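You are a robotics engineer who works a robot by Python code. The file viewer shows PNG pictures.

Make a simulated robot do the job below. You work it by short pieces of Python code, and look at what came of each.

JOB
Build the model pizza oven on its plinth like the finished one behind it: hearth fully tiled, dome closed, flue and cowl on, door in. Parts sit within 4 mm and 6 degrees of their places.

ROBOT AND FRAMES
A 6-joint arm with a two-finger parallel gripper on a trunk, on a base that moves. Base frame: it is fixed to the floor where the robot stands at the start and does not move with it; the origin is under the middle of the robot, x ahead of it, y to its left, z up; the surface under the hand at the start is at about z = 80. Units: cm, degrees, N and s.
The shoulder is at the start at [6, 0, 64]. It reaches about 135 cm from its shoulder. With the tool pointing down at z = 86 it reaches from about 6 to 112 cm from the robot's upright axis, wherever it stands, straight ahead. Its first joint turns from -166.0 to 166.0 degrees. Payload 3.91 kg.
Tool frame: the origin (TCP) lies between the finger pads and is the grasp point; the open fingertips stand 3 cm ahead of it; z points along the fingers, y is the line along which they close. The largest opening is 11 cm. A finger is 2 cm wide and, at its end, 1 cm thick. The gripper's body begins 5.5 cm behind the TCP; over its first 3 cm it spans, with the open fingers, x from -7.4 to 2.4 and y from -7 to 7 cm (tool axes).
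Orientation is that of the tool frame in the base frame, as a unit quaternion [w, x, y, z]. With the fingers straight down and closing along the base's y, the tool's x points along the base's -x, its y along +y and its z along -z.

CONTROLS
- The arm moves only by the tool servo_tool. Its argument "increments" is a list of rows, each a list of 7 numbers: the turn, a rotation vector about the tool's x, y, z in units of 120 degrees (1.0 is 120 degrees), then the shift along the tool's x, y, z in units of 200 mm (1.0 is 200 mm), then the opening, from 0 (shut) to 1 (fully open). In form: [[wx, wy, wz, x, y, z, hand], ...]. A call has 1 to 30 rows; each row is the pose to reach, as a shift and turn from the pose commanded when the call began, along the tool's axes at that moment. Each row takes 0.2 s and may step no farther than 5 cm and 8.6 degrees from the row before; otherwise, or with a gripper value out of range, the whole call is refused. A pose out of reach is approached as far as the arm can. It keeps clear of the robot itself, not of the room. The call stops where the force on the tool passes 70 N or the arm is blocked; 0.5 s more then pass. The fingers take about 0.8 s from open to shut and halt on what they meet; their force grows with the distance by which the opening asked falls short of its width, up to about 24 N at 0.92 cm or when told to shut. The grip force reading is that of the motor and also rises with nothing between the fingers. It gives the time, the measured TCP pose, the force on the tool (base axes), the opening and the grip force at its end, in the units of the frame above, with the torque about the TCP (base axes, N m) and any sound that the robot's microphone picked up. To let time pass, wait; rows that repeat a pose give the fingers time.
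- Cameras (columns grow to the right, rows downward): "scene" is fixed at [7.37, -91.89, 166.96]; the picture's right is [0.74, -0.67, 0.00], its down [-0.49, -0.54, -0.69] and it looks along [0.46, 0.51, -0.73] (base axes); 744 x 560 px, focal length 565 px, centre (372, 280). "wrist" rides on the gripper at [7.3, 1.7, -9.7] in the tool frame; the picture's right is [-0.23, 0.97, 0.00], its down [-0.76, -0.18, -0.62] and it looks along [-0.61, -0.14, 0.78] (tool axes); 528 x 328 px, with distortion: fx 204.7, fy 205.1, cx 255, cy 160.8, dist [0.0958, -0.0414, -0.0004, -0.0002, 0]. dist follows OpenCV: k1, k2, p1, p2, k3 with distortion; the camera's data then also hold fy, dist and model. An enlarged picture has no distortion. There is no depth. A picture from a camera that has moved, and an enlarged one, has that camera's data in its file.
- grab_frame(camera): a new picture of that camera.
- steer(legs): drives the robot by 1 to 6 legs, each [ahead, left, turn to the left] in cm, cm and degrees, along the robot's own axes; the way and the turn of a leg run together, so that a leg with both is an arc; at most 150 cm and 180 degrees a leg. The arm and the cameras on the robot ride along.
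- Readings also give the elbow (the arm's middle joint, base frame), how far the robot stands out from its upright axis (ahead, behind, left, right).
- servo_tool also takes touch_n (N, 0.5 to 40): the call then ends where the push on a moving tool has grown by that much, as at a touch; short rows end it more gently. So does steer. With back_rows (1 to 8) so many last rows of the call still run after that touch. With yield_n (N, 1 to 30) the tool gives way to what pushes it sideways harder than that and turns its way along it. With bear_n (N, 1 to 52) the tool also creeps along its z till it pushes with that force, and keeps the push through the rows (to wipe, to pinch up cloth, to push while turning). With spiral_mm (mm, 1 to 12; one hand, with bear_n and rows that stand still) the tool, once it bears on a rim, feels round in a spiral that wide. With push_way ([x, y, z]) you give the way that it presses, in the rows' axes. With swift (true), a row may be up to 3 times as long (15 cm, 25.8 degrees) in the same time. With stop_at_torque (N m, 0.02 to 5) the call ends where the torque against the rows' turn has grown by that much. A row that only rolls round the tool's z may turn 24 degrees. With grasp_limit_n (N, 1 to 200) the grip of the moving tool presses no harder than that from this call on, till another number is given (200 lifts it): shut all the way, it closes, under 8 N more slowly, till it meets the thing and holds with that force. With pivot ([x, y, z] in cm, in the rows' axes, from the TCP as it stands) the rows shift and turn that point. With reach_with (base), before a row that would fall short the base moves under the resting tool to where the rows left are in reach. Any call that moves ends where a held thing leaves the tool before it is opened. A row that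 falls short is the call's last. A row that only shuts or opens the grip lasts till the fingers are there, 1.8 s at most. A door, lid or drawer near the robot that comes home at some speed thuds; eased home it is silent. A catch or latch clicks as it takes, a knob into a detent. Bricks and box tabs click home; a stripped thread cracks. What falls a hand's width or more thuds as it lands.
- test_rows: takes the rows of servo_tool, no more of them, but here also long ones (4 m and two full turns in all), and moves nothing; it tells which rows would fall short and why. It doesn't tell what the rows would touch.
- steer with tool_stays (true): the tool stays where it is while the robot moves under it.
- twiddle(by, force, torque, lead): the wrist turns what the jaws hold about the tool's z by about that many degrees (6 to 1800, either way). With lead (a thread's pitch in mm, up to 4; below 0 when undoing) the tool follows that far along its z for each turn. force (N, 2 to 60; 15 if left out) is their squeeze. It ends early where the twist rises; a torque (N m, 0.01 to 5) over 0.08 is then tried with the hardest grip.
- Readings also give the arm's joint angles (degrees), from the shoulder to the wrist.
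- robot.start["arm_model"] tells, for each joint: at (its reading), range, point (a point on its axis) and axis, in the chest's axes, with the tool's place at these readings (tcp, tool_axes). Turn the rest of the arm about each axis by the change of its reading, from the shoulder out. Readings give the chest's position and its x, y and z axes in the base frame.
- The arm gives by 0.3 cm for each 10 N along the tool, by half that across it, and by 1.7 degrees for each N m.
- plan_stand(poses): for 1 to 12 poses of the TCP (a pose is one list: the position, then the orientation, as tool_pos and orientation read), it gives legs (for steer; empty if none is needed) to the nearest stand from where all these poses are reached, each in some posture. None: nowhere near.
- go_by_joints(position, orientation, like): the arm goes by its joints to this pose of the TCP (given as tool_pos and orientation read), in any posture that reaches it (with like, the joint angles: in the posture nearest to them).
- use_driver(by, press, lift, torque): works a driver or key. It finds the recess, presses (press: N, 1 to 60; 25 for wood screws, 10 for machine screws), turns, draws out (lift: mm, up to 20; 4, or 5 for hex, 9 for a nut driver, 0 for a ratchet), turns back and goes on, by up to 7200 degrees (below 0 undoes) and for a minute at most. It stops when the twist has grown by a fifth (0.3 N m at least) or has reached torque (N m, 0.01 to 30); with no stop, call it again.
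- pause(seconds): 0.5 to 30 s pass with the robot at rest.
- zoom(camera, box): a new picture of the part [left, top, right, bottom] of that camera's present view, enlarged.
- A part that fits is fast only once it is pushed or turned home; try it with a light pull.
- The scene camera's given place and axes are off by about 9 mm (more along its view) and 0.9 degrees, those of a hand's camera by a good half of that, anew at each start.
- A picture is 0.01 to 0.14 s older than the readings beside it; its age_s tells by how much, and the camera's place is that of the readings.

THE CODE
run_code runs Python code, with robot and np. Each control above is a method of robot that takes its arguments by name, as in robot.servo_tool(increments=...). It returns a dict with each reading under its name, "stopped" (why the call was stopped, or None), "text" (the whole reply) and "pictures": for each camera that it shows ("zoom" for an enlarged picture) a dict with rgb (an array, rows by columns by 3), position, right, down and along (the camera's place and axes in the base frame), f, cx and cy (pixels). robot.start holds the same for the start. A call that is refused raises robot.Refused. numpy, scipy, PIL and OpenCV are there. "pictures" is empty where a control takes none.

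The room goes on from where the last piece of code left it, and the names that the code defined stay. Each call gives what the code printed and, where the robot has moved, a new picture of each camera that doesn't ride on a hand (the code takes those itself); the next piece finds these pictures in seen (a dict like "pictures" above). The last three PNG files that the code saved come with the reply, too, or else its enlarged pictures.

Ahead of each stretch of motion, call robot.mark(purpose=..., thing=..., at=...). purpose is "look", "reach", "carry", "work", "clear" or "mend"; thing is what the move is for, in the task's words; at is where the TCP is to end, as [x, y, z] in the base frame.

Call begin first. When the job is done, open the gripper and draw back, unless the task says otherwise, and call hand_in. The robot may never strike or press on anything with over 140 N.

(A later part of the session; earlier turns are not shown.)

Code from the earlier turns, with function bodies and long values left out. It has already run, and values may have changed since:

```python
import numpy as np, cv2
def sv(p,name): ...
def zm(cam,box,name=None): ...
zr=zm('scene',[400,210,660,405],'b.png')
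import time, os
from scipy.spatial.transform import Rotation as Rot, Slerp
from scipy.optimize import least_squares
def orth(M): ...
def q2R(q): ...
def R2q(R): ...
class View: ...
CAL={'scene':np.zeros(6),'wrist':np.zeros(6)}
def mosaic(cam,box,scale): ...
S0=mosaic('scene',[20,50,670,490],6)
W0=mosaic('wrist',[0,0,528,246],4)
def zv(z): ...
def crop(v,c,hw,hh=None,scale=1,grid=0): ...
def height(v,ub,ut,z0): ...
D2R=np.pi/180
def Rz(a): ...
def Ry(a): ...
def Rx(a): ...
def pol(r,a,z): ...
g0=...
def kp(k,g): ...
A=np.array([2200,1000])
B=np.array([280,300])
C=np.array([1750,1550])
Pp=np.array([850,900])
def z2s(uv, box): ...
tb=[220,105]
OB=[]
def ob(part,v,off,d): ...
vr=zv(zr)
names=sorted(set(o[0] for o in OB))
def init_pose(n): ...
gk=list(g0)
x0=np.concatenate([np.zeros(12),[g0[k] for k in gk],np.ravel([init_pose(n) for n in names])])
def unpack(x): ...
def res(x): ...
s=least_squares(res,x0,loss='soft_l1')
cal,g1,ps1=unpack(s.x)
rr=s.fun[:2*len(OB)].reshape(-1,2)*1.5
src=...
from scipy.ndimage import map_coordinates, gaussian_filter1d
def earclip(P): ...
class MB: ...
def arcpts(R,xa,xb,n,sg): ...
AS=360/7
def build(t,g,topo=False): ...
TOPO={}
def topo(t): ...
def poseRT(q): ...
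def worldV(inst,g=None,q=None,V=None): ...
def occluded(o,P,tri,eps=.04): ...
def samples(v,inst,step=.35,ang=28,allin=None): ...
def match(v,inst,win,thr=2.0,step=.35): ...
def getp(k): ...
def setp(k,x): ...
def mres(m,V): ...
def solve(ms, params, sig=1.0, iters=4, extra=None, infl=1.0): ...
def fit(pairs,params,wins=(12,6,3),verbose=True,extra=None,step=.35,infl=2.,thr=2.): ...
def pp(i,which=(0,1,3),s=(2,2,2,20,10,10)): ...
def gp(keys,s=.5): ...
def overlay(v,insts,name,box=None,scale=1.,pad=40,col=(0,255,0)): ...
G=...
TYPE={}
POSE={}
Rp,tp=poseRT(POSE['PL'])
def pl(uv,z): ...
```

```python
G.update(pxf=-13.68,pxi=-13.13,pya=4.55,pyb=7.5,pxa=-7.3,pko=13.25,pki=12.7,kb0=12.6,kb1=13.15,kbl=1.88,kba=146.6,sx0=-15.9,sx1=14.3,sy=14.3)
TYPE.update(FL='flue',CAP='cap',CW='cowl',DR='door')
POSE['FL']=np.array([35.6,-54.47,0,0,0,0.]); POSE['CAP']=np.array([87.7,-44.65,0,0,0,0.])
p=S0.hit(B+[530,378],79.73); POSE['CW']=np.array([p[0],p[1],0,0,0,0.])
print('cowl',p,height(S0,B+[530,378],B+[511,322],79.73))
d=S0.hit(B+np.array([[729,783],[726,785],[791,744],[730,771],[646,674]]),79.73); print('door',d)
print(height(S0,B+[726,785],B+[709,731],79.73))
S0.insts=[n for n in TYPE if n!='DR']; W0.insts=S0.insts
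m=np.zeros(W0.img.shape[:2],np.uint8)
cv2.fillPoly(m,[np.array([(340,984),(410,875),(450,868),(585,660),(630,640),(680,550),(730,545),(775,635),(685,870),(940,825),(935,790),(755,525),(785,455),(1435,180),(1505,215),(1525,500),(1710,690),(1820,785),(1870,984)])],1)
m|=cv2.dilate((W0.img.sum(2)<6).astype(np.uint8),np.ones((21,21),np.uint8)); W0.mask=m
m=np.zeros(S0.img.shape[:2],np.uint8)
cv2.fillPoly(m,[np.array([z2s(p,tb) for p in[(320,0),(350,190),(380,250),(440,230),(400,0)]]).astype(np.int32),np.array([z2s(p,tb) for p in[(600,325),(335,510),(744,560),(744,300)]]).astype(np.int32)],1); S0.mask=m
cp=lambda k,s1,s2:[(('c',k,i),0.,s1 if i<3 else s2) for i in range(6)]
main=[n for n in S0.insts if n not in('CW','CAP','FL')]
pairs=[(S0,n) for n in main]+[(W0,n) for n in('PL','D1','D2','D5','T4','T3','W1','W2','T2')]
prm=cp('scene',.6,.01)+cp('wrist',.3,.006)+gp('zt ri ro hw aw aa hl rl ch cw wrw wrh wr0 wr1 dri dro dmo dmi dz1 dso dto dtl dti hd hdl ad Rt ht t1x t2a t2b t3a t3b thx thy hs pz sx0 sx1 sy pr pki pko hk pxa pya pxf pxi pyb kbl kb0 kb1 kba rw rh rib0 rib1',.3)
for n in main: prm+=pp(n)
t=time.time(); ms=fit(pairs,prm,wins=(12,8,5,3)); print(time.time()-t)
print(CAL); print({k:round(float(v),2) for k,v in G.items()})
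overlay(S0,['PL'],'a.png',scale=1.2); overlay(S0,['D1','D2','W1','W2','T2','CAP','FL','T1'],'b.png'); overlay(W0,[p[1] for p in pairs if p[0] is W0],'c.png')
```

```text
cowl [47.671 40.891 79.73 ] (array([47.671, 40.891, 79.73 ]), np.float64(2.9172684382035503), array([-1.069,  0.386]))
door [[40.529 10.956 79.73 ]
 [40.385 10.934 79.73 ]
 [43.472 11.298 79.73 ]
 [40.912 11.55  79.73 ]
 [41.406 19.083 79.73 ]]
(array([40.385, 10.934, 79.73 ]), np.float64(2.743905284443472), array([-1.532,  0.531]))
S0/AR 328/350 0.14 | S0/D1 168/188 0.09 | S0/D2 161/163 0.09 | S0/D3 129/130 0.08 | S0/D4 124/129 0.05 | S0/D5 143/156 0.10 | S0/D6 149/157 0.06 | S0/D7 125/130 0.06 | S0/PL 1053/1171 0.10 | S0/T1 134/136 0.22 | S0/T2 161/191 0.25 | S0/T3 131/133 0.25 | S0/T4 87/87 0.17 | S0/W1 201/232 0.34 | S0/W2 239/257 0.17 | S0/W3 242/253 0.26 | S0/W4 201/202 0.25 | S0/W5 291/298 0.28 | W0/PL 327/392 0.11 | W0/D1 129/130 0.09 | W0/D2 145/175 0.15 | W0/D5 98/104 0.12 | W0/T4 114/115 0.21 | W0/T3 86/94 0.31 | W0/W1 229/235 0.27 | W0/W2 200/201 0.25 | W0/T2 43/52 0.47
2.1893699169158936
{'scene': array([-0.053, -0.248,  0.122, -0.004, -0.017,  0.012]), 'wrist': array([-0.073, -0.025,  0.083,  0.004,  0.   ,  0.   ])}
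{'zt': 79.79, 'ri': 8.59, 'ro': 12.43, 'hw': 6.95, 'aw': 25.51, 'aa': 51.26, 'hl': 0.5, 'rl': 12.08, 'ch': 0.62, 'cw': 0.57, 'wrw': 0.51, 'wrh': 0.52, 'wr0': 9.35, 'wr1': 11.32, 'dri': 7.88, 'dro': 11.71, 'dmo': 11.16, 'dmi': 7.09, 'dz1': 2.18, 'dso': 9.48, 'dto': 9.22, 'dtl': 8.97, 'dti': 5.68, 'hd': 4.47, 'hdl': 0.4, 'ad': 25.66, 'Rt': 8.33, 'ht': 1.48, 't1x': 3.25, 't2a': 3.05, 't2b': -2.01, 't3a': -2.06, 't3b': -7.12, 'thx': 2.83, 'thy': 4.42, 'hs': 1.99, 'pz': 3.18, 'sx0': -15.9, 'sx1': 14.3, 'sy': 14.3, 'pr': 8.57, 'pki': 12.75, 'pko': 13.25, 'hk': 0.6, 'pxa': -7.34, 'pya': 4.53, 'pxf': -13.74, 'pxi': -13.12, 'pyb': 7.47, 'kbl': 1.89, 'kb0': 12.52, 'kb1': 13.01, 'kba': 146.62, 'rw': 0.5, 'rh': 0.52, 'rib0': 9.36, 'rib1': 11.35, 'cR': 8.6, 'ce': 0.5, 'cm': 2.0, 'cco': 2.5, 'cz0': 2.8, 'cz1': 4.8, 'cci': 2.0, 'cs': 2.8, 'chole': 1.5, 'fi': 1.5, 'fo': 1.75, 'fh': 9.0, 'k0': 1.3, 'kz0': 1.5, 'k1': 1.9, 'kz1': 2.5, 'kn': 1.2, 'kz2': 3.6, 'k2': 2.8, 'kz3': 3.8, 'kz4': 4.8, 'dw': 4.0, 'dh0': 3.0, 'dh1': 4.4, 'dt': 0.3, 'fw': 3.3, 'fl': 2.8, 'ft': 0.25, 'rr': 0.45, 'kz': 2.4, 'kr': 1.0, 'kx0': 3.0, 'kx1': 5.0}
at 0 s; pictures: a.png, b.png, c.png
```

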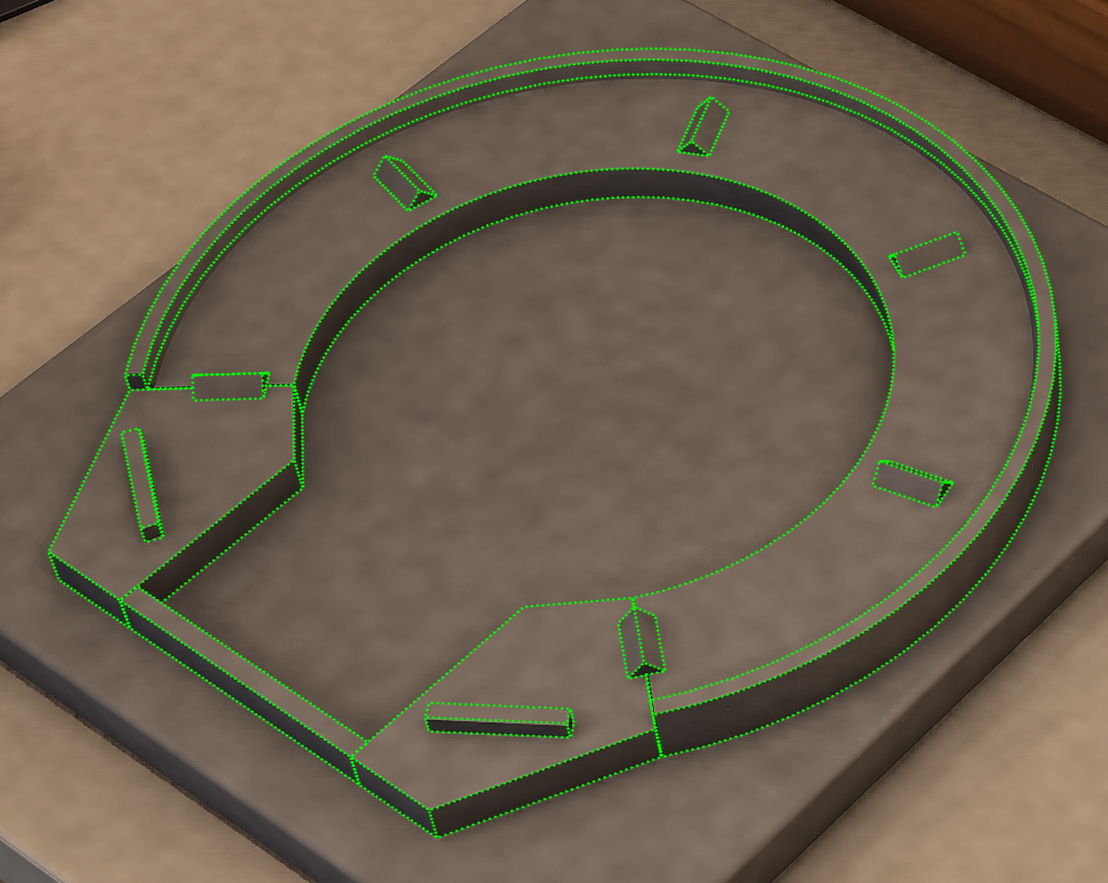

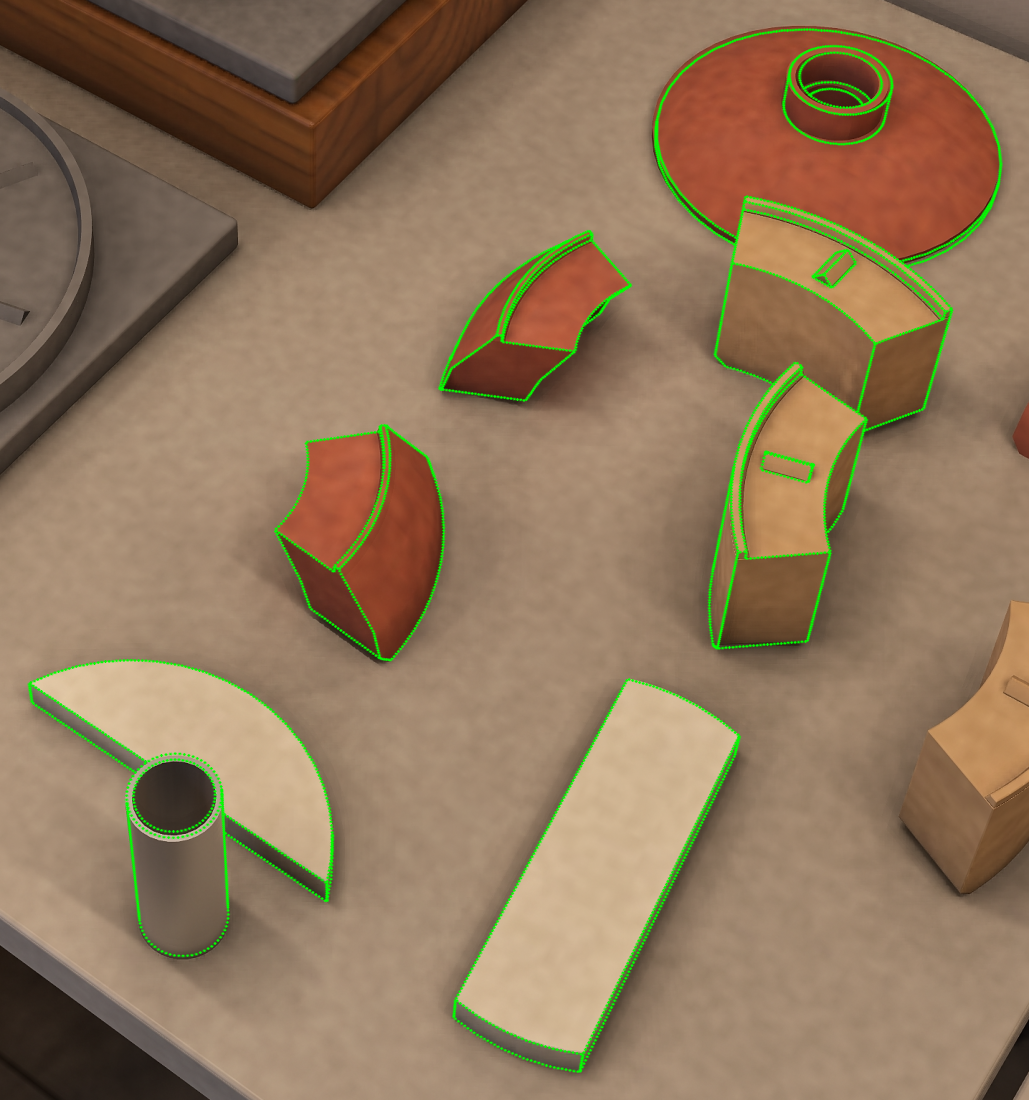

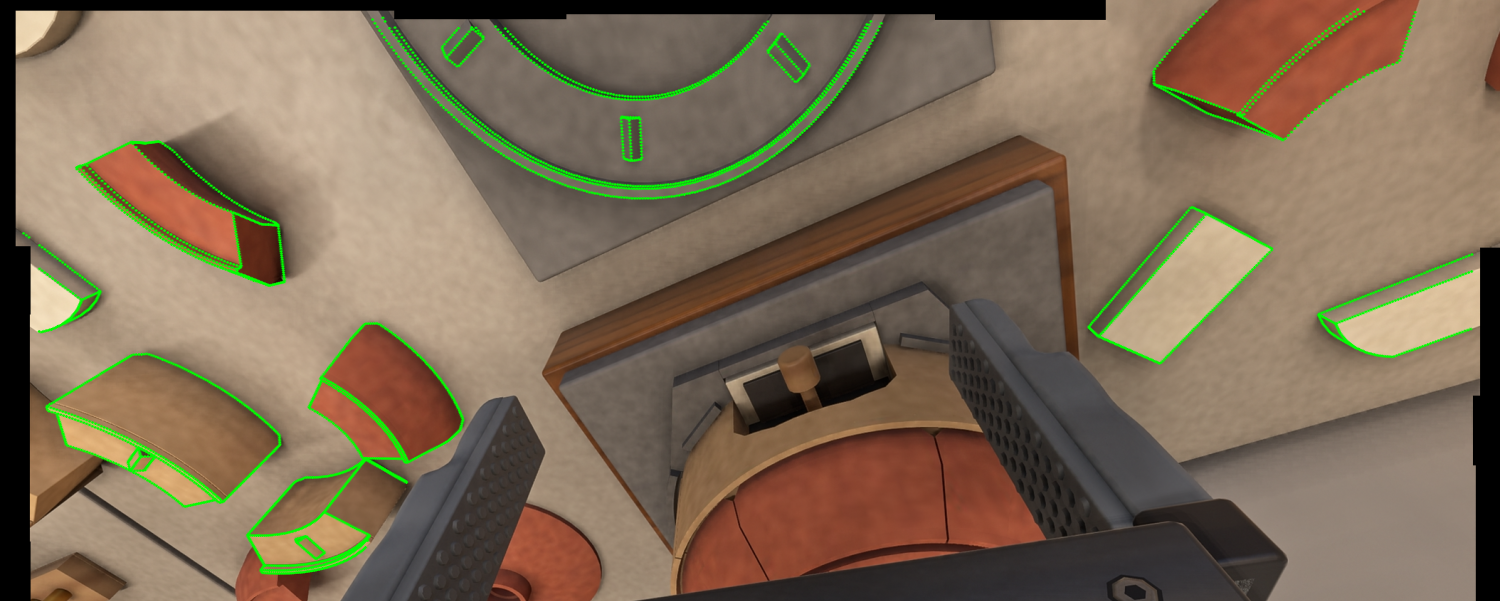

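```python
G.update(cR=8.7,cz1=4.6,cz0=2.7,cs=2.7,kz2=2.7,kz3=2.9,kz4=3.7,kz0=1.2,kz1=1.9,fh=8.95,dh0=2.74,dh1=4.0,dw=4.1)
POSE['DR']=np.array([41.1,15.0,0,173.0,0,0.]); S0.insts=list(TYPE); W0.insts=S0.insts
fit([(S0,'CAP'),(W0,'CAP'),(S0,'FL')],pp('CAP',(0,1))+pp('FL',(0,1))+gp('cR ce cm cco cz0 cz1 cci cs chole fi fo fh',.3),wins=(14,10,6,3))
fit([(S0,'CW'),(S0,'DR')],pp('CW',(0,1))+pp('DR')+gp('k0 kz0 k1 kz1 k2 kz2 kz3 kz4 dw dh0 dh1 dt fw fl ft rr kz kr kx0 kx1',.3),wins=(14,10,6,3))
print({k:round(float(G[k]),2) for k in 'cR ce cm cco cz0 cz1 cci cs chole fi fo fh k0 kz0 k1 kz1 k2 kz2 kz3 kz4 dw dh0 dh1 dt fw fl ft rr kz kr kx0 kx1'.split()})
overlay(S0,['CAP'],'a.png',scale=1.7); overlay(S0,['CW'],'b.png',scale=4);overlay(S0,['DR'],'c.png',scale=4)
```

```text
S0/CAP 326/326 0.10 | W0/CAP 149/149 0.16 | S0/FL 129/132 0.12
S0/CW 140/155 0.12 | S0/DR 185/208 0.24
{'cR': 8.67, 'ce': 0.49, 'cm': 2.0, 'cco': 2.49, 'cz0': 2.79, 'cz1': 4.58, 'cci': 2.04, 'cs': 2.68, 'chole': 1.64, 'fi': 1.54, 'fo': 1.79, 'fh': 8.98, 'k0': 1.38, 'kz0': 1.23, 'k1': 1.98, 'kz1': 2.32, 'k2': 2.79, 'kz2': 3.03, 'kz3': 3.03, 'kz4': 4.11, 'dw': 4.33, 'dh0': 3.2, 'dh1': 4.69, 'dt': 0.2, 'fw': 3.5, 'fl': 2.89, 'ft': 0.22, 'rr': 0.42, 'kz': 2.36, 'kr': 0.88, 'kx0': 3.0, 'kx1': 4.75}
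at 0 s; pictures: a.png, b.png, c.png
```

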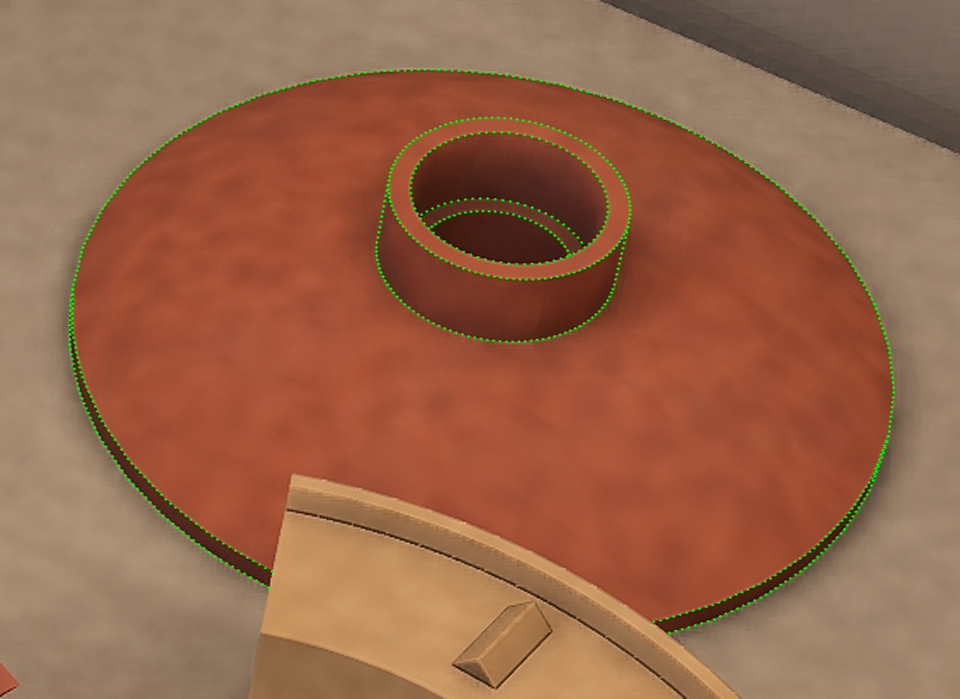

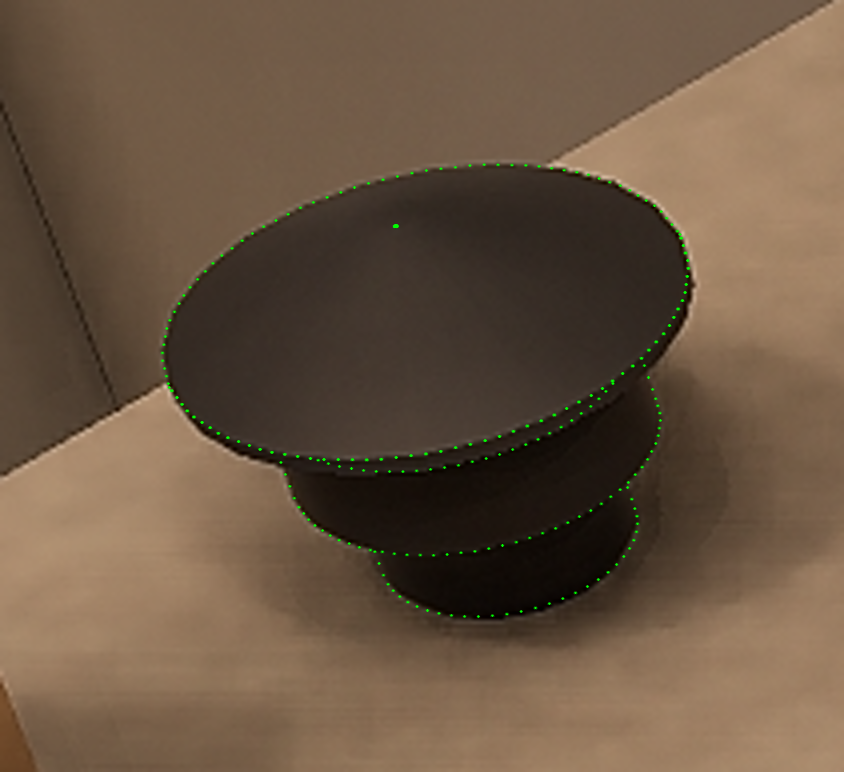

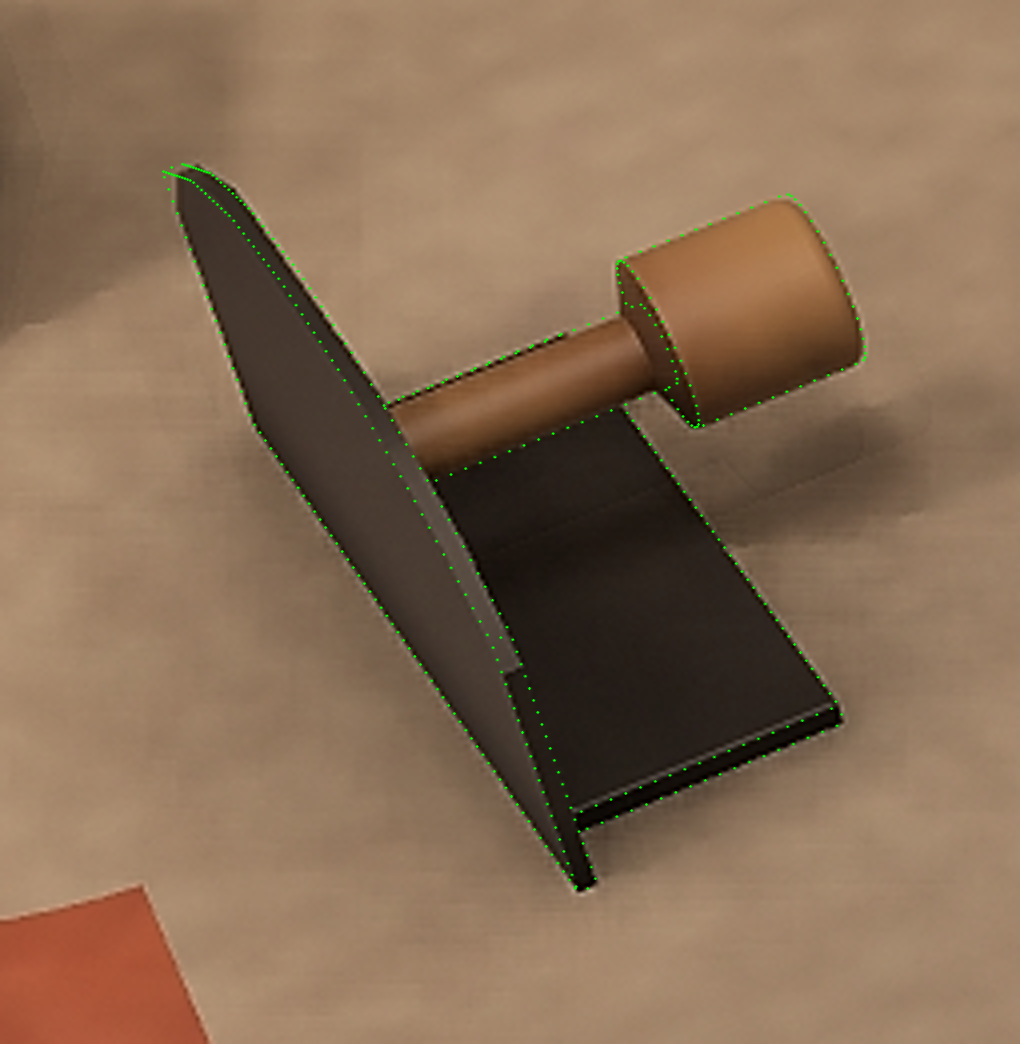

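```python
src=src.replace("""    if t in('wall','arch'):
        a=""","""    if t=='arch':
        yo=g['ao']; prof=np.array([(g['ri'],0),(g['ro'],0),(g['ro'],g['ch']),(g['ro'],g['hw']+g['hl']),(g['rl'],g['hw']+g['hl']),(g['rl'],g['hw']),(g['ri'],g['hw']),(g['ri'],g['ch'])])
        tt=np.linspace(0,1,7)[:,None]; d=np.where(prof[:,1]<1e-6,g['cw']/prof[:,0],0)[None,:]
        for s in(1,-1):
            a=s*(np.arcsin(yo/prof[:,0])[None]*(1-tt)+(g['aa']*D2R-d)*tt)
            m.loft(np.stack([prof[:,0]*np.cos(a),prof[:,0]*np.sin(a),prof[:,1]+0*a],-1),prof)
        rings=[]
        for y in np.linspace(-1,1,9):
            h=g['ah0']+(g['ah1']-g['ah0'])*np.sqrt(max(0,1-y*y)); p2=prof[[0,1,3,4,5,6]].copy(); p2[:2,1]=h
            rings.append(np.c_[np.sqrt(p2[:,0]**2-(y*yo)**2),np.full(6,y*yo),p2[:,1]])
        m.loft(rings,p2)
        for an in[-AS/2,AS/2]: m.xprism([(-g['wrw'],g['hw']),(g['wrw'],g['hw']),(0,g['hw']+g['wrh'])],g['wr0'],g['wr1'],Rz(an))
    elif t=='wall':
        a=""").replace("ok&=~((np.abs(Pl[:,1])<4.7)&(Pl[:,2]<1))","ok&=~((np.abs(np.abs(Pl[:,1])-G['ao'])<.01)&(Pl[:,2]>G['ah0']+.05))")
open('lib1.py','w').write(src); exec(src)
G.update(ao=4.6,ah0=3.7,ah1=5.2,kz2=2.85,kz3=3.05)
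# finished model: plinth pose from porch corners
fb=[300,140]; p1=z2s([380,443],fb); p2=z2s([64,291],fb); p3=z2s([535,393],fb)
def rs(x):
    R=Rz(x[3]); P=np.array([[G['pxf'],-G['pyb'],G['pz']],[G['pxf'],G['pyb'],G['pz']],pol(G['pko'],-128.6,G['pz'])])@R.T+[x[0],x[1],x[2]+G['zt']]
    return np.r_[(S0.proj(P)-[p1,p2,p3]).ravel(),(W0.proj(P[:2])-[[947,543],[1301,407]]).ravel()]
s=least_squares(rs,[80,-10,5,10]); print(s.x,s.fun)
def slot(n,pl='PL'):
    # place of a part in the oven frame: x,y,z,yaw
    hs,pz=G['hs'],G['pz']; k=n[0]
    if n in('t1','t2','t3'): l=[0,0,hs,0]
    elif n=='t4': l=[T4X,0,hs,0]
    elif n=='arch': l=[0,0,pz,180]
    elif k=='w': l=[0,0,pz,int(n[1:])*AS]
    elif n=='door': l=[DRX,0,hs+G['ht'],0]
    elif k=='d': l=[0,0,pz+G['hw'],180+int(n[1:])*AS]
    elif n=='cap': l=[0,0,pz+G['hw']+G['hd'],0]
    elif n=='flue': l=[0,0,pz+G['hw']+G['hd']+G['cs'],0]
    elif n=='cowl': l=[0,0,pz+G['hw']+G['hd']+G['cs']+G['fh']-G['kz0'],0]
    q=POSE[pl]; p=Rz(q[3])@np.array(l[:3],float)+q[:3]
    return np.array([*p,q[3]+l[3],0,0])
T4X=-10.1;DRX=-9.6
TYPE['mPL']='plinth'; POSE['mPL']=np.array([*s.x,0,0])
SL=[('t4','t4'),('arch','arch'),('door','door'),('cap','cap'),('flue','flue'),('cowl','cowl')]+[('w%d'%k,'wall') for k in(-2,-1,0,1,2)]+[('d%d'%k,'dome') for k in range(-3,4)]
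for n,t in SL: TYPE['m'+n]=t; POSE['m'+n]=slot(n,'mPL')
mi=['mPL']+['m'+n for n,t in SL]
S1=View('scene',S0.img,S0.f,S0.cx,S0.cy,S0.p0,S0.R0); S1.name='S1'; S1.insts=mi
W1=View('wrist',W0.img,W0.f,W0.cx,W0.cy,W0.p0,W0.R0); W1.name='W1'; W1.insts=mi
m=np.zeros(W0.img.shape[:2],np.uint8)
cv2.fillPoly(m,[np.array([(340,984),(410,875),(450,868),(585,660),(630,640),(680,550),(730,545),(775,635),(685,870),(1460,752),(1328,530),(1328,420),(1400,410),(1710,690),(1820,785),(1870,984)])],1); W1.mask=m
m=np.zeros(S0.img.shape[:2],np.uint8); cv2.fillPoly(m,[np.array([z2s(p,fb) for p in[(90,-400),(110,200),(190,195),(200,-400)]]).astype(np.int32)],1); S1.mask=m
fit([(S1,'mPL'),(W1,'mPL')],pp('mPL',(0,1,2,3)),wins=(8,4,3))
for n,t in SL: POSE['m'+n]=slot(n,'mPL')
print(POSE['mPL'])
overlay(S1,mi,'a.png'); overlay(W1,mi,'b.png',scale=2)
```

```text
[ 78.986 -11.299   5.95   10.608] [-0.467  1.22  -1.637  0.334  1.525  1.187 -1.242  2.541  2.565  0.161]
S1/mPL 420/464 0.23 | W1/mPL 289/320 0.32
[ 78.945 -11.374   5.968  10.337   0.      0.   ]
at 0 s; pictures: a.png, b.png
```

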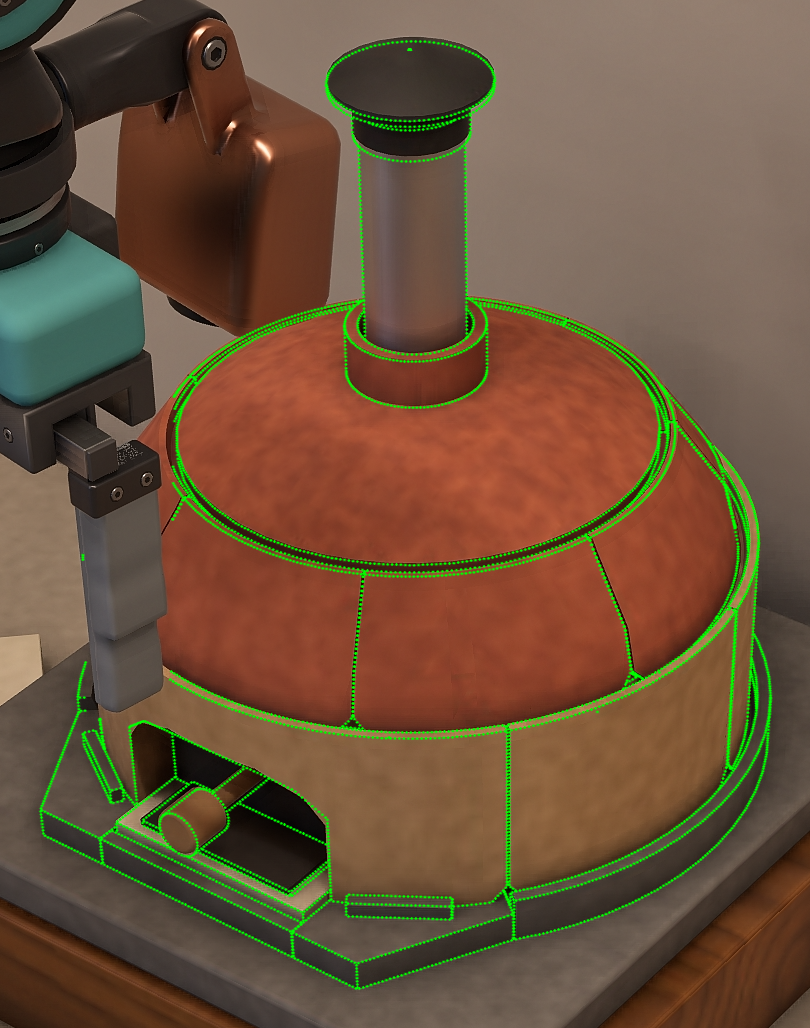

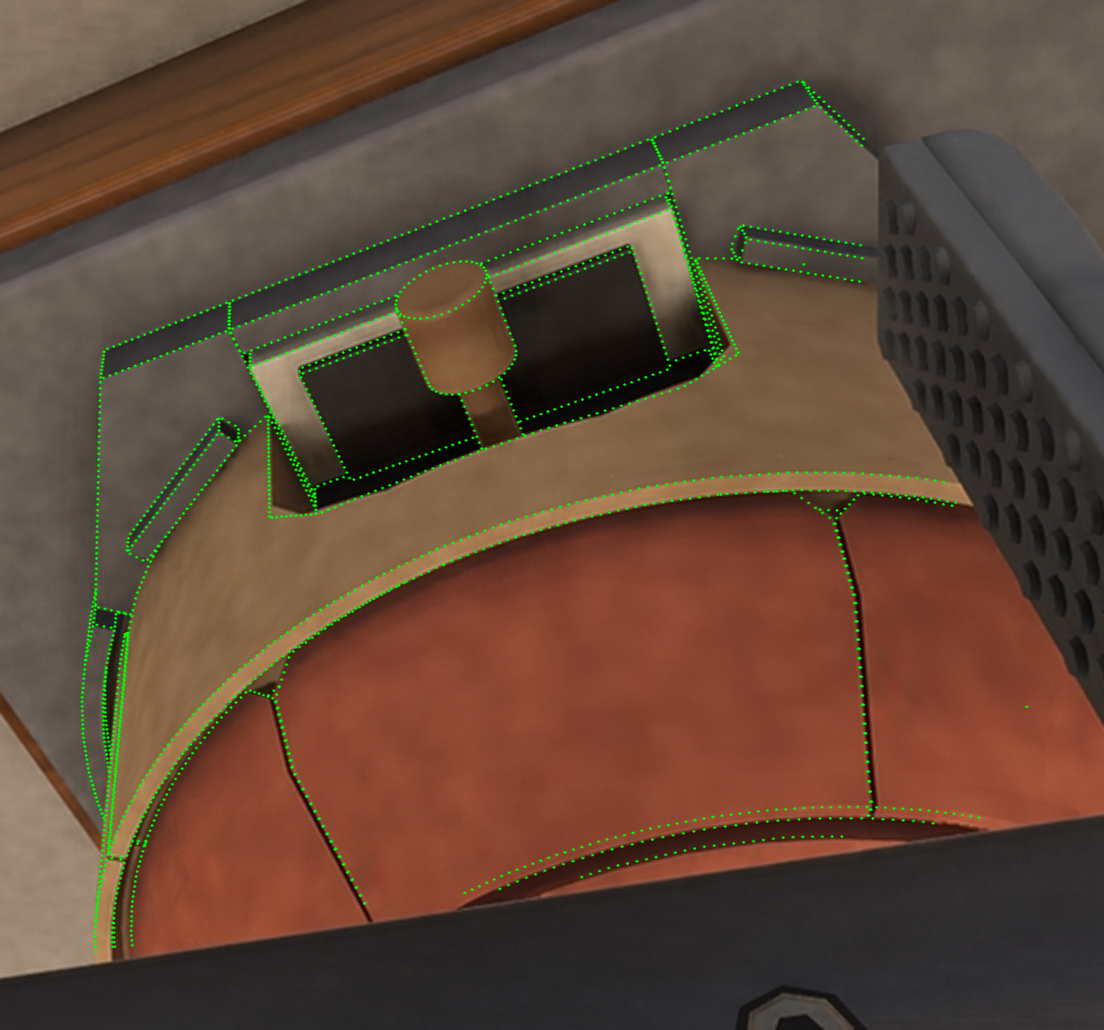

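```python
def rel(n,pl='PL'):
    q=POSE[pl]; a=POSE[n]; return np.r_[Rz(q[3]).T@(a[:3]-q[:3]),(a[3]-q[3]+180)%360-180,a[4:]]
G['ah0']=3.4
prm=sum([pp(n,(0,1,2,3),(.2,.2,.1,2)) for n in mi],[])+gp('ao ah0 ah1',.3)
fit([(S1,n) for n in mi]+[(W1,n) for n in('mPL','mt4','march','mdoor','md0','md1','md-1')]+[(S0,'AR')],prm,wins=(6,4,3),verbose=False)
for n in mi: print(n,rel(n,'mPL'))
print({k:round(float(G[k]),2) for k in 'ao ah0 ah1'.split()})
for n in S0.insts: print(n,POSE[n][:4])
am=robot.start['arm_model']
```

```text
mPL [0. 0. 0. 0. 0. 0.]
mt4 [-10.161   0.005   2.066   0.128   0.      0.   ]
march [  -0.014    0.002    3.21  -179.963    0.       0.   ]
mdoor [-9.727  0.002  3.627  0.061  0.     0.   ]
mcap [ 0.001 -0.01  14.68  -0.069  0.     0.   ]
mflue [ 0.026  0.012 17.283 -0.435  0.     0.   ]
mcowl [ 0.18   0.133 25.084  0.115  0.     0.   ]
mw-2 [   0.034    0.002    3.184 -102.862    0.       0.   ]
mw-1 [  0.058  -0.004   3.195 -52.155   0.      0.   ]
mw0 [-0.    -0.001  3.182 -0.003  0.     0.   ]
mw1 [-0.    -0.001  3.182 51.426  0.     0.   ]
mw2 [ -0.     -0.001   3.182 102.854   0.      0.   ]
md-3 [-0.043  0.004 10.12  26.071  0.     0.   ]
md-2 [ 0.089 -0.117 10.131 77.272  0.     0.   ]
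md-1 [ -0.131  -0.113  10.132 127.882   0.      0.   ]
md0 [  -0.078    0.011   10.18  -179.956    0.       0.   ]
md1 [   0.012   -0.096   10.165 -128.929    0.       0.   ]
md2 [  0.07   -0.08   10.171 -77.742   0.      0.   ]
md3 [  0.063  -0.122  10.122 -26.038   0.      0.   ]
{'ao': 4.52, 'ah0': 3.52, 'ah1': 5.22}
AR [  46.985   32.18     0.    -178.352]
D1 [ 68.666 -52.076   0.    101.201]
D2 [ 48.121 -39.982   0.    -58.552]
D3 [  90.128  -61.968    0.    -151.975]
D4 [ 59.781  37.494   0.    -96.159]
D5 [  65.453   17.618    0.    -149.663]
D6 [  31.816   27.229    0.    -155.088]
D7 [  37.079   13.87     0.    -129.844]
PL [ 44.658 -17.629   0.     10.334]
T1 [ 35.529 -50.912   0.     10.302]
T2 [ 48.605 -64.023   0.    -71.675]
T3 [  72.317   29.811    0.    -163.713]
T4 [71.938 11.863  0.    54.806]
W1 [ 65.217 -54.633   0.      6.234]
W2 [ 69.872 -68.429   0.    116.718]
W3 [ 61.289 -62.604   0.    -78.842]
W4 [ 105.161  -59.558    0.    -153.22 ]
W5 [61.297 32.811  0.    88.02 ]
FL [ 35.529 -54.544   0.      0.   ]
CAP [ 87.8   -44.401   0.      0.   ]
CW [47.608 40.684  0.     0.   ]
DR [ 41.033  14.991   0.    172.125]
at 0 s; pictures: none, as the robot has not moved
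```

```python
st=robot.start
TP0=np.array(st['tool_pos']); TR0=q2R(st['orientation'])
fc=np.array([[1,-5.5,3],[-1,-5.5,3],[1,5.5,3],[-1,5.5,3],[1,-5.5,-2],[-1,-5.5,-2],[1,5.5,-2],[-1,5.5,-2]])
Pw=fc@TR0.T+TP0
print(W0.proj(Pw)); print(S0.proj(Pw))
print('cam in tool',TR0.T@(W0.p0-TP0),TR0.T@W0.R0)
def mark_pts(v,P,c,hw,hh,scale,name):
    im,M=crop(v,c,hw,hh,scale)
    for p in v.proj(P):
        q=M@[*p,1]; cv2.drawMarker(im,(int(round(q[0])),int(round(q[1]))),(0,255,0),cv2.MARKER_CROSS,9,1)
    if name: sv(im,name)
    return im
a=mark_pts(W0,Pw,(700,640),130,130,2.5,None); b=mark_pts(W0,Pw,(1400,520),130,130,2.5,None); sv(np.hstack([a,b]),'a.png')
mark_pts(S0,Pw,(1720,520),260,260,2,'b.png');
```

```text
[[ 721.159  534.742]
 [ 766.903  621.074]
 [1348.764  401.583]
 [1347.013  508.449]
 [ 612.624  729.224]
 [ 684.056  824.152]
 [1486.422  572.786]
 [1468.214  699.866]]
[[1777.635  721.221]
 [1828.777  694.161]
 [1564.466  572.535]
 [1614.712  548.082]
 [1762.081  580.888]
 [1815.226  554.093]
 [1542.328  434.57 ]
 [1594.495  410.438]]
cam in tool [ 7.23   1.6   -9.887] [[-0.227 -0.762 -0.606]
 [ 0.974 -0.176 -0.144]
 [ 0.003 -0.623  0.782]]
at 0 s; pictures: a.png, b.png
```

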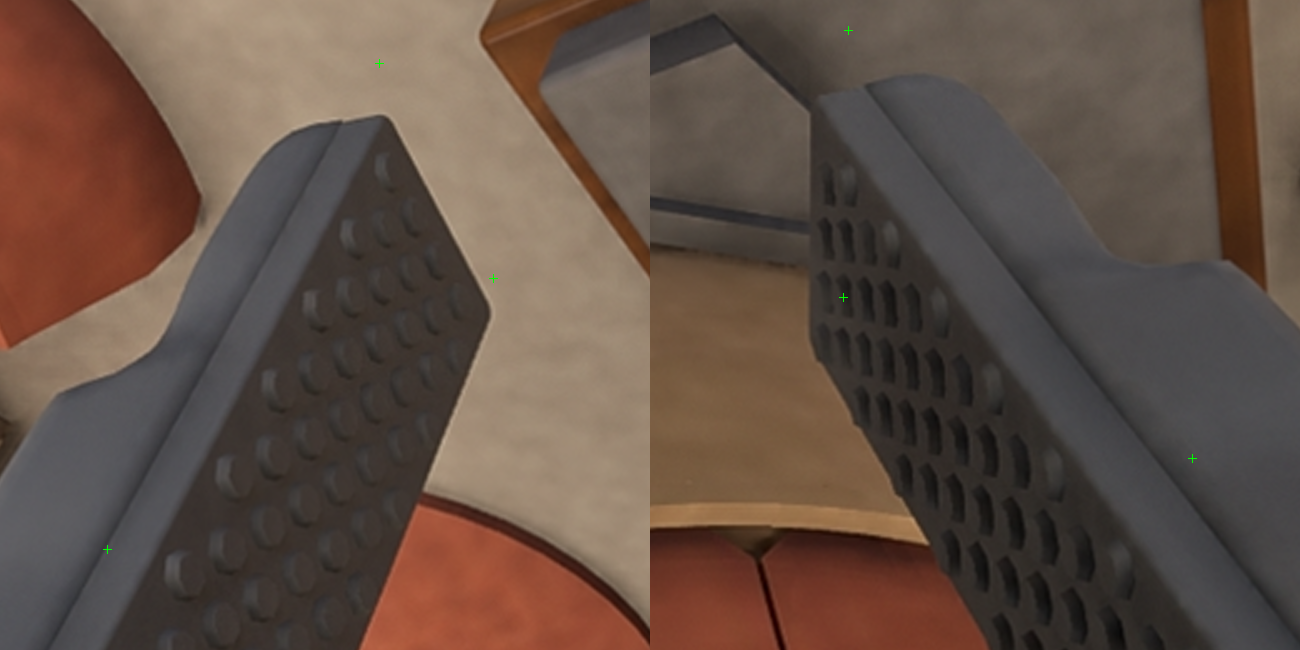

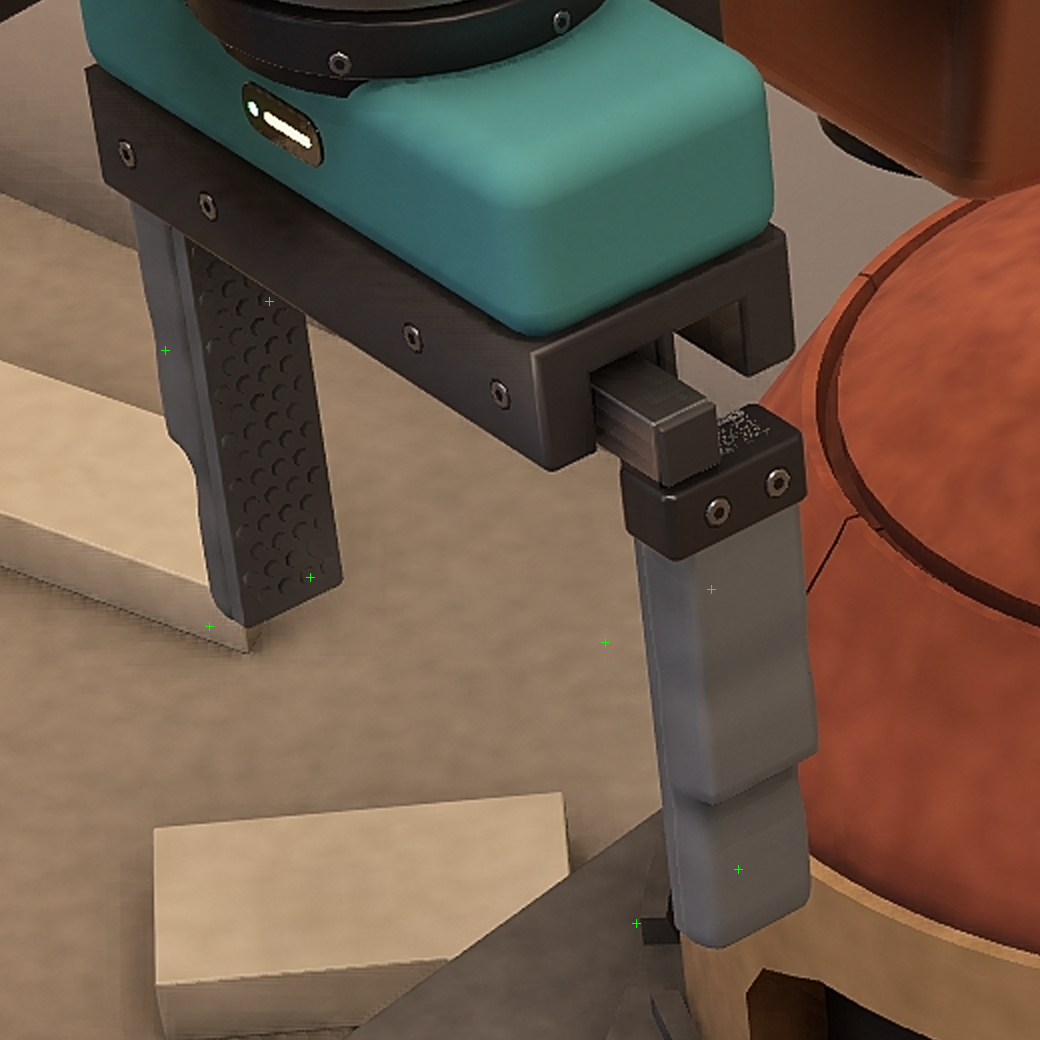

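```python
G.update(fz=3.0,fx=1.0,fy=0.0)
FOBS=[(W0,TP0,TR0,11.0,(1,-1),(724.2,555.3)),(W0,TP0,TR0,11.0,(-1,-1),(767,634.1)),(W0,TP0,TR0,11.0,(1,1),(1334.1,428.9)),(W0,TP0,TR0,11.0,(-1,1),(1334.1,530.5)),
      (S0,TP0,TR0,11.0,(1,1),(1582.3,574.8)),(S0,TP0,TR0,11.0,(-1,1),(1631.3,551.3)),(S0,TP0,TR0,11.0,(1,-1),(1797.3,723.3))]
def fres():
    return np.concatenate([(v.proj(tp+tR@[s[0]*G['fx'],s[1]*(w/2+G['fy']),G['fz']])-uv)/1.0 for v,tp,tR,w,s,uv in FOBS])
shape='zt ri ro hw aw aa hl rl ch cw wrw wrh wr0 wr1 dri dro dmo dmi dz1 dso dto dtl dti hd hdl ad Rt ht t1x t2a t2b t3a t3b thx thy hs pz pr pki pko hk pxa pya pxf pxi pyb kbl kb0 kb1 kba rw rh rib0 rib1 cR ce cco cz0 cz1 cci cs chole fi fo fh'
main=[n for n in S0.insts if n not in('CW','DR')]
pairs0=[(S0,n) for n in main]+[(W0,n) for n in('PL','D1','D2','D5','T4','T3','W1','W2','T2','CAP')]+[(S1,'mPL'),(W1,'mPL')]
prm=cp('scene',.6,.01)+cp('wrist',.3,.006)+gp(shape,.3)+[(('g','fz'),3.,.05),(('g','fx'),1.,.05),(('g','fy'),0.,.1)]+pp('mPL',(0,1,2,3))
for n in main: prm+=pp(n)
for _ in range(2): ms=fit(pairs0,prm,wins=(5,3,3),extra=fres,verbose=False)
print(CAL,fres()); print({k:round(float(G[k]),2) for k in (shape+' fz fx fy').split()}); print(POSE['PL'],POSE['mPL'],solve.sd[('g','zt')])
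def boxpts(lo,hi): return np.array([[x,y,z] for x in(lo[0],hi[0]) for y in(lo[1],hi[1]) for z in(lo[2],hi[2])],float)
BE=[(0,1),(2,3),(4,5),(6,7),(0,2),(1,3),(4,6),(5,7),(0,4),(1,5),(2,6),(3,7)]
HB=[((-2.4,-7,-8.5),(2.4,7,-5.5)),((-2.4,-5.5,-11),(2.4,5.5,-8.5)),((-12.5,-3.5,-16),(-5,3.5,-7)),((6,0,-13),(10.5,3.6,-8.5)),((-4.5,-4.5,-25),(4.5,4.5,-11))]
im=np.ascontiguousarray(S0.img[:800,1200:2200])
for lo,hi in HB:
    uv=S0.proj(boxpts(lo,hi)@TR0.T+TP0)-[1200,0]
    for i,j in BE: cv2.line(im,tuple(uv[i].astype(int).tolist()),tuple(uv[j].astype(int).tolist()),(0,255,0),1,cv2.LINE_AA)
sv(im,'a.png')
```

```text
{'scene': array([-0.318, -0.342,  0.093, -0.005, -0.019,  0.01 ]), 'wrist': array([-0.01 , -0.315, -0.405,  0.004,  0.002, -0.002])} [ 0.023 -0.867  0.299  1.285  0.154  0.405 -0.706 -1.843  0.308 -1.015  0.562 -1.428 -0.044  0.716]
{'zt': 80.07, 'ri': 8.57, 'ro': 12.4, 'hw': 6.93, 'aw': 25.51, 'aa': 51.26, 'hl': 0.5, 'rl': 12.05, 'ch': 0.61, 'cw': 0.59, 'wrw': 0.51, 'wrh': 0.52, 'wr0': 9.31, 'wr1': 11.29, 'dri': 7.86, 'dro': 11.68, 'dmo': 11.14, 'dmi': 7.08, 'dz1': 2.18, 'dso': 9.46, 'dto': 9.2, 'dtl': 8.95, 'dti': 5.67, 'hd': 4.46, 'hdl': 0.4, 'ad': 25.67, 'Rt': 8.31, 'ht': 1.48, 't1x': 3.24, 't2a': 3.07, 't2b': -1.98, 't3a': -2.05, 't3b': -7.1, 'thx': 2.83, 'thy': 4.41, 'hs': 2.0, 'pz': 3.18, 'pr': 8.55, 'pki': 12.72, 'pko': 13.22, 'hk': 0.59, 'pxa': -7.32, 'pya': 4.52, 'pxf': -13.71, 'pxi': -13.1, 'pyb': 7.46, 'kbl': 1.87, 'kb0': 12.5, 'kb1': 12.99, 'kba': 146.57, 'rw': 0.5, 'rh': 0.51, 'rib0': 9.34, 'rib1': 11.33, 'cR': 8.65, 'ce': 0.49, 'cco': 2.49, 'cz0': 2.78, 'cz1': 4.57, 'cci': 2.03, 'cs': 2.67, 'chole': 1.64, 'fi': 1.53, 'fo': 1.79, 'fh': 8.96, 'fz': 3.01, 'fx': 0.98, 'fy': 0.04}
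[ 44.165 -17.453   0.     10.522   0.      0.   ] [ 78.358 -11.095   5.951  10.529   0.      0.   ] 0.08506570143257886
at 0 s; pictures: a.png
```

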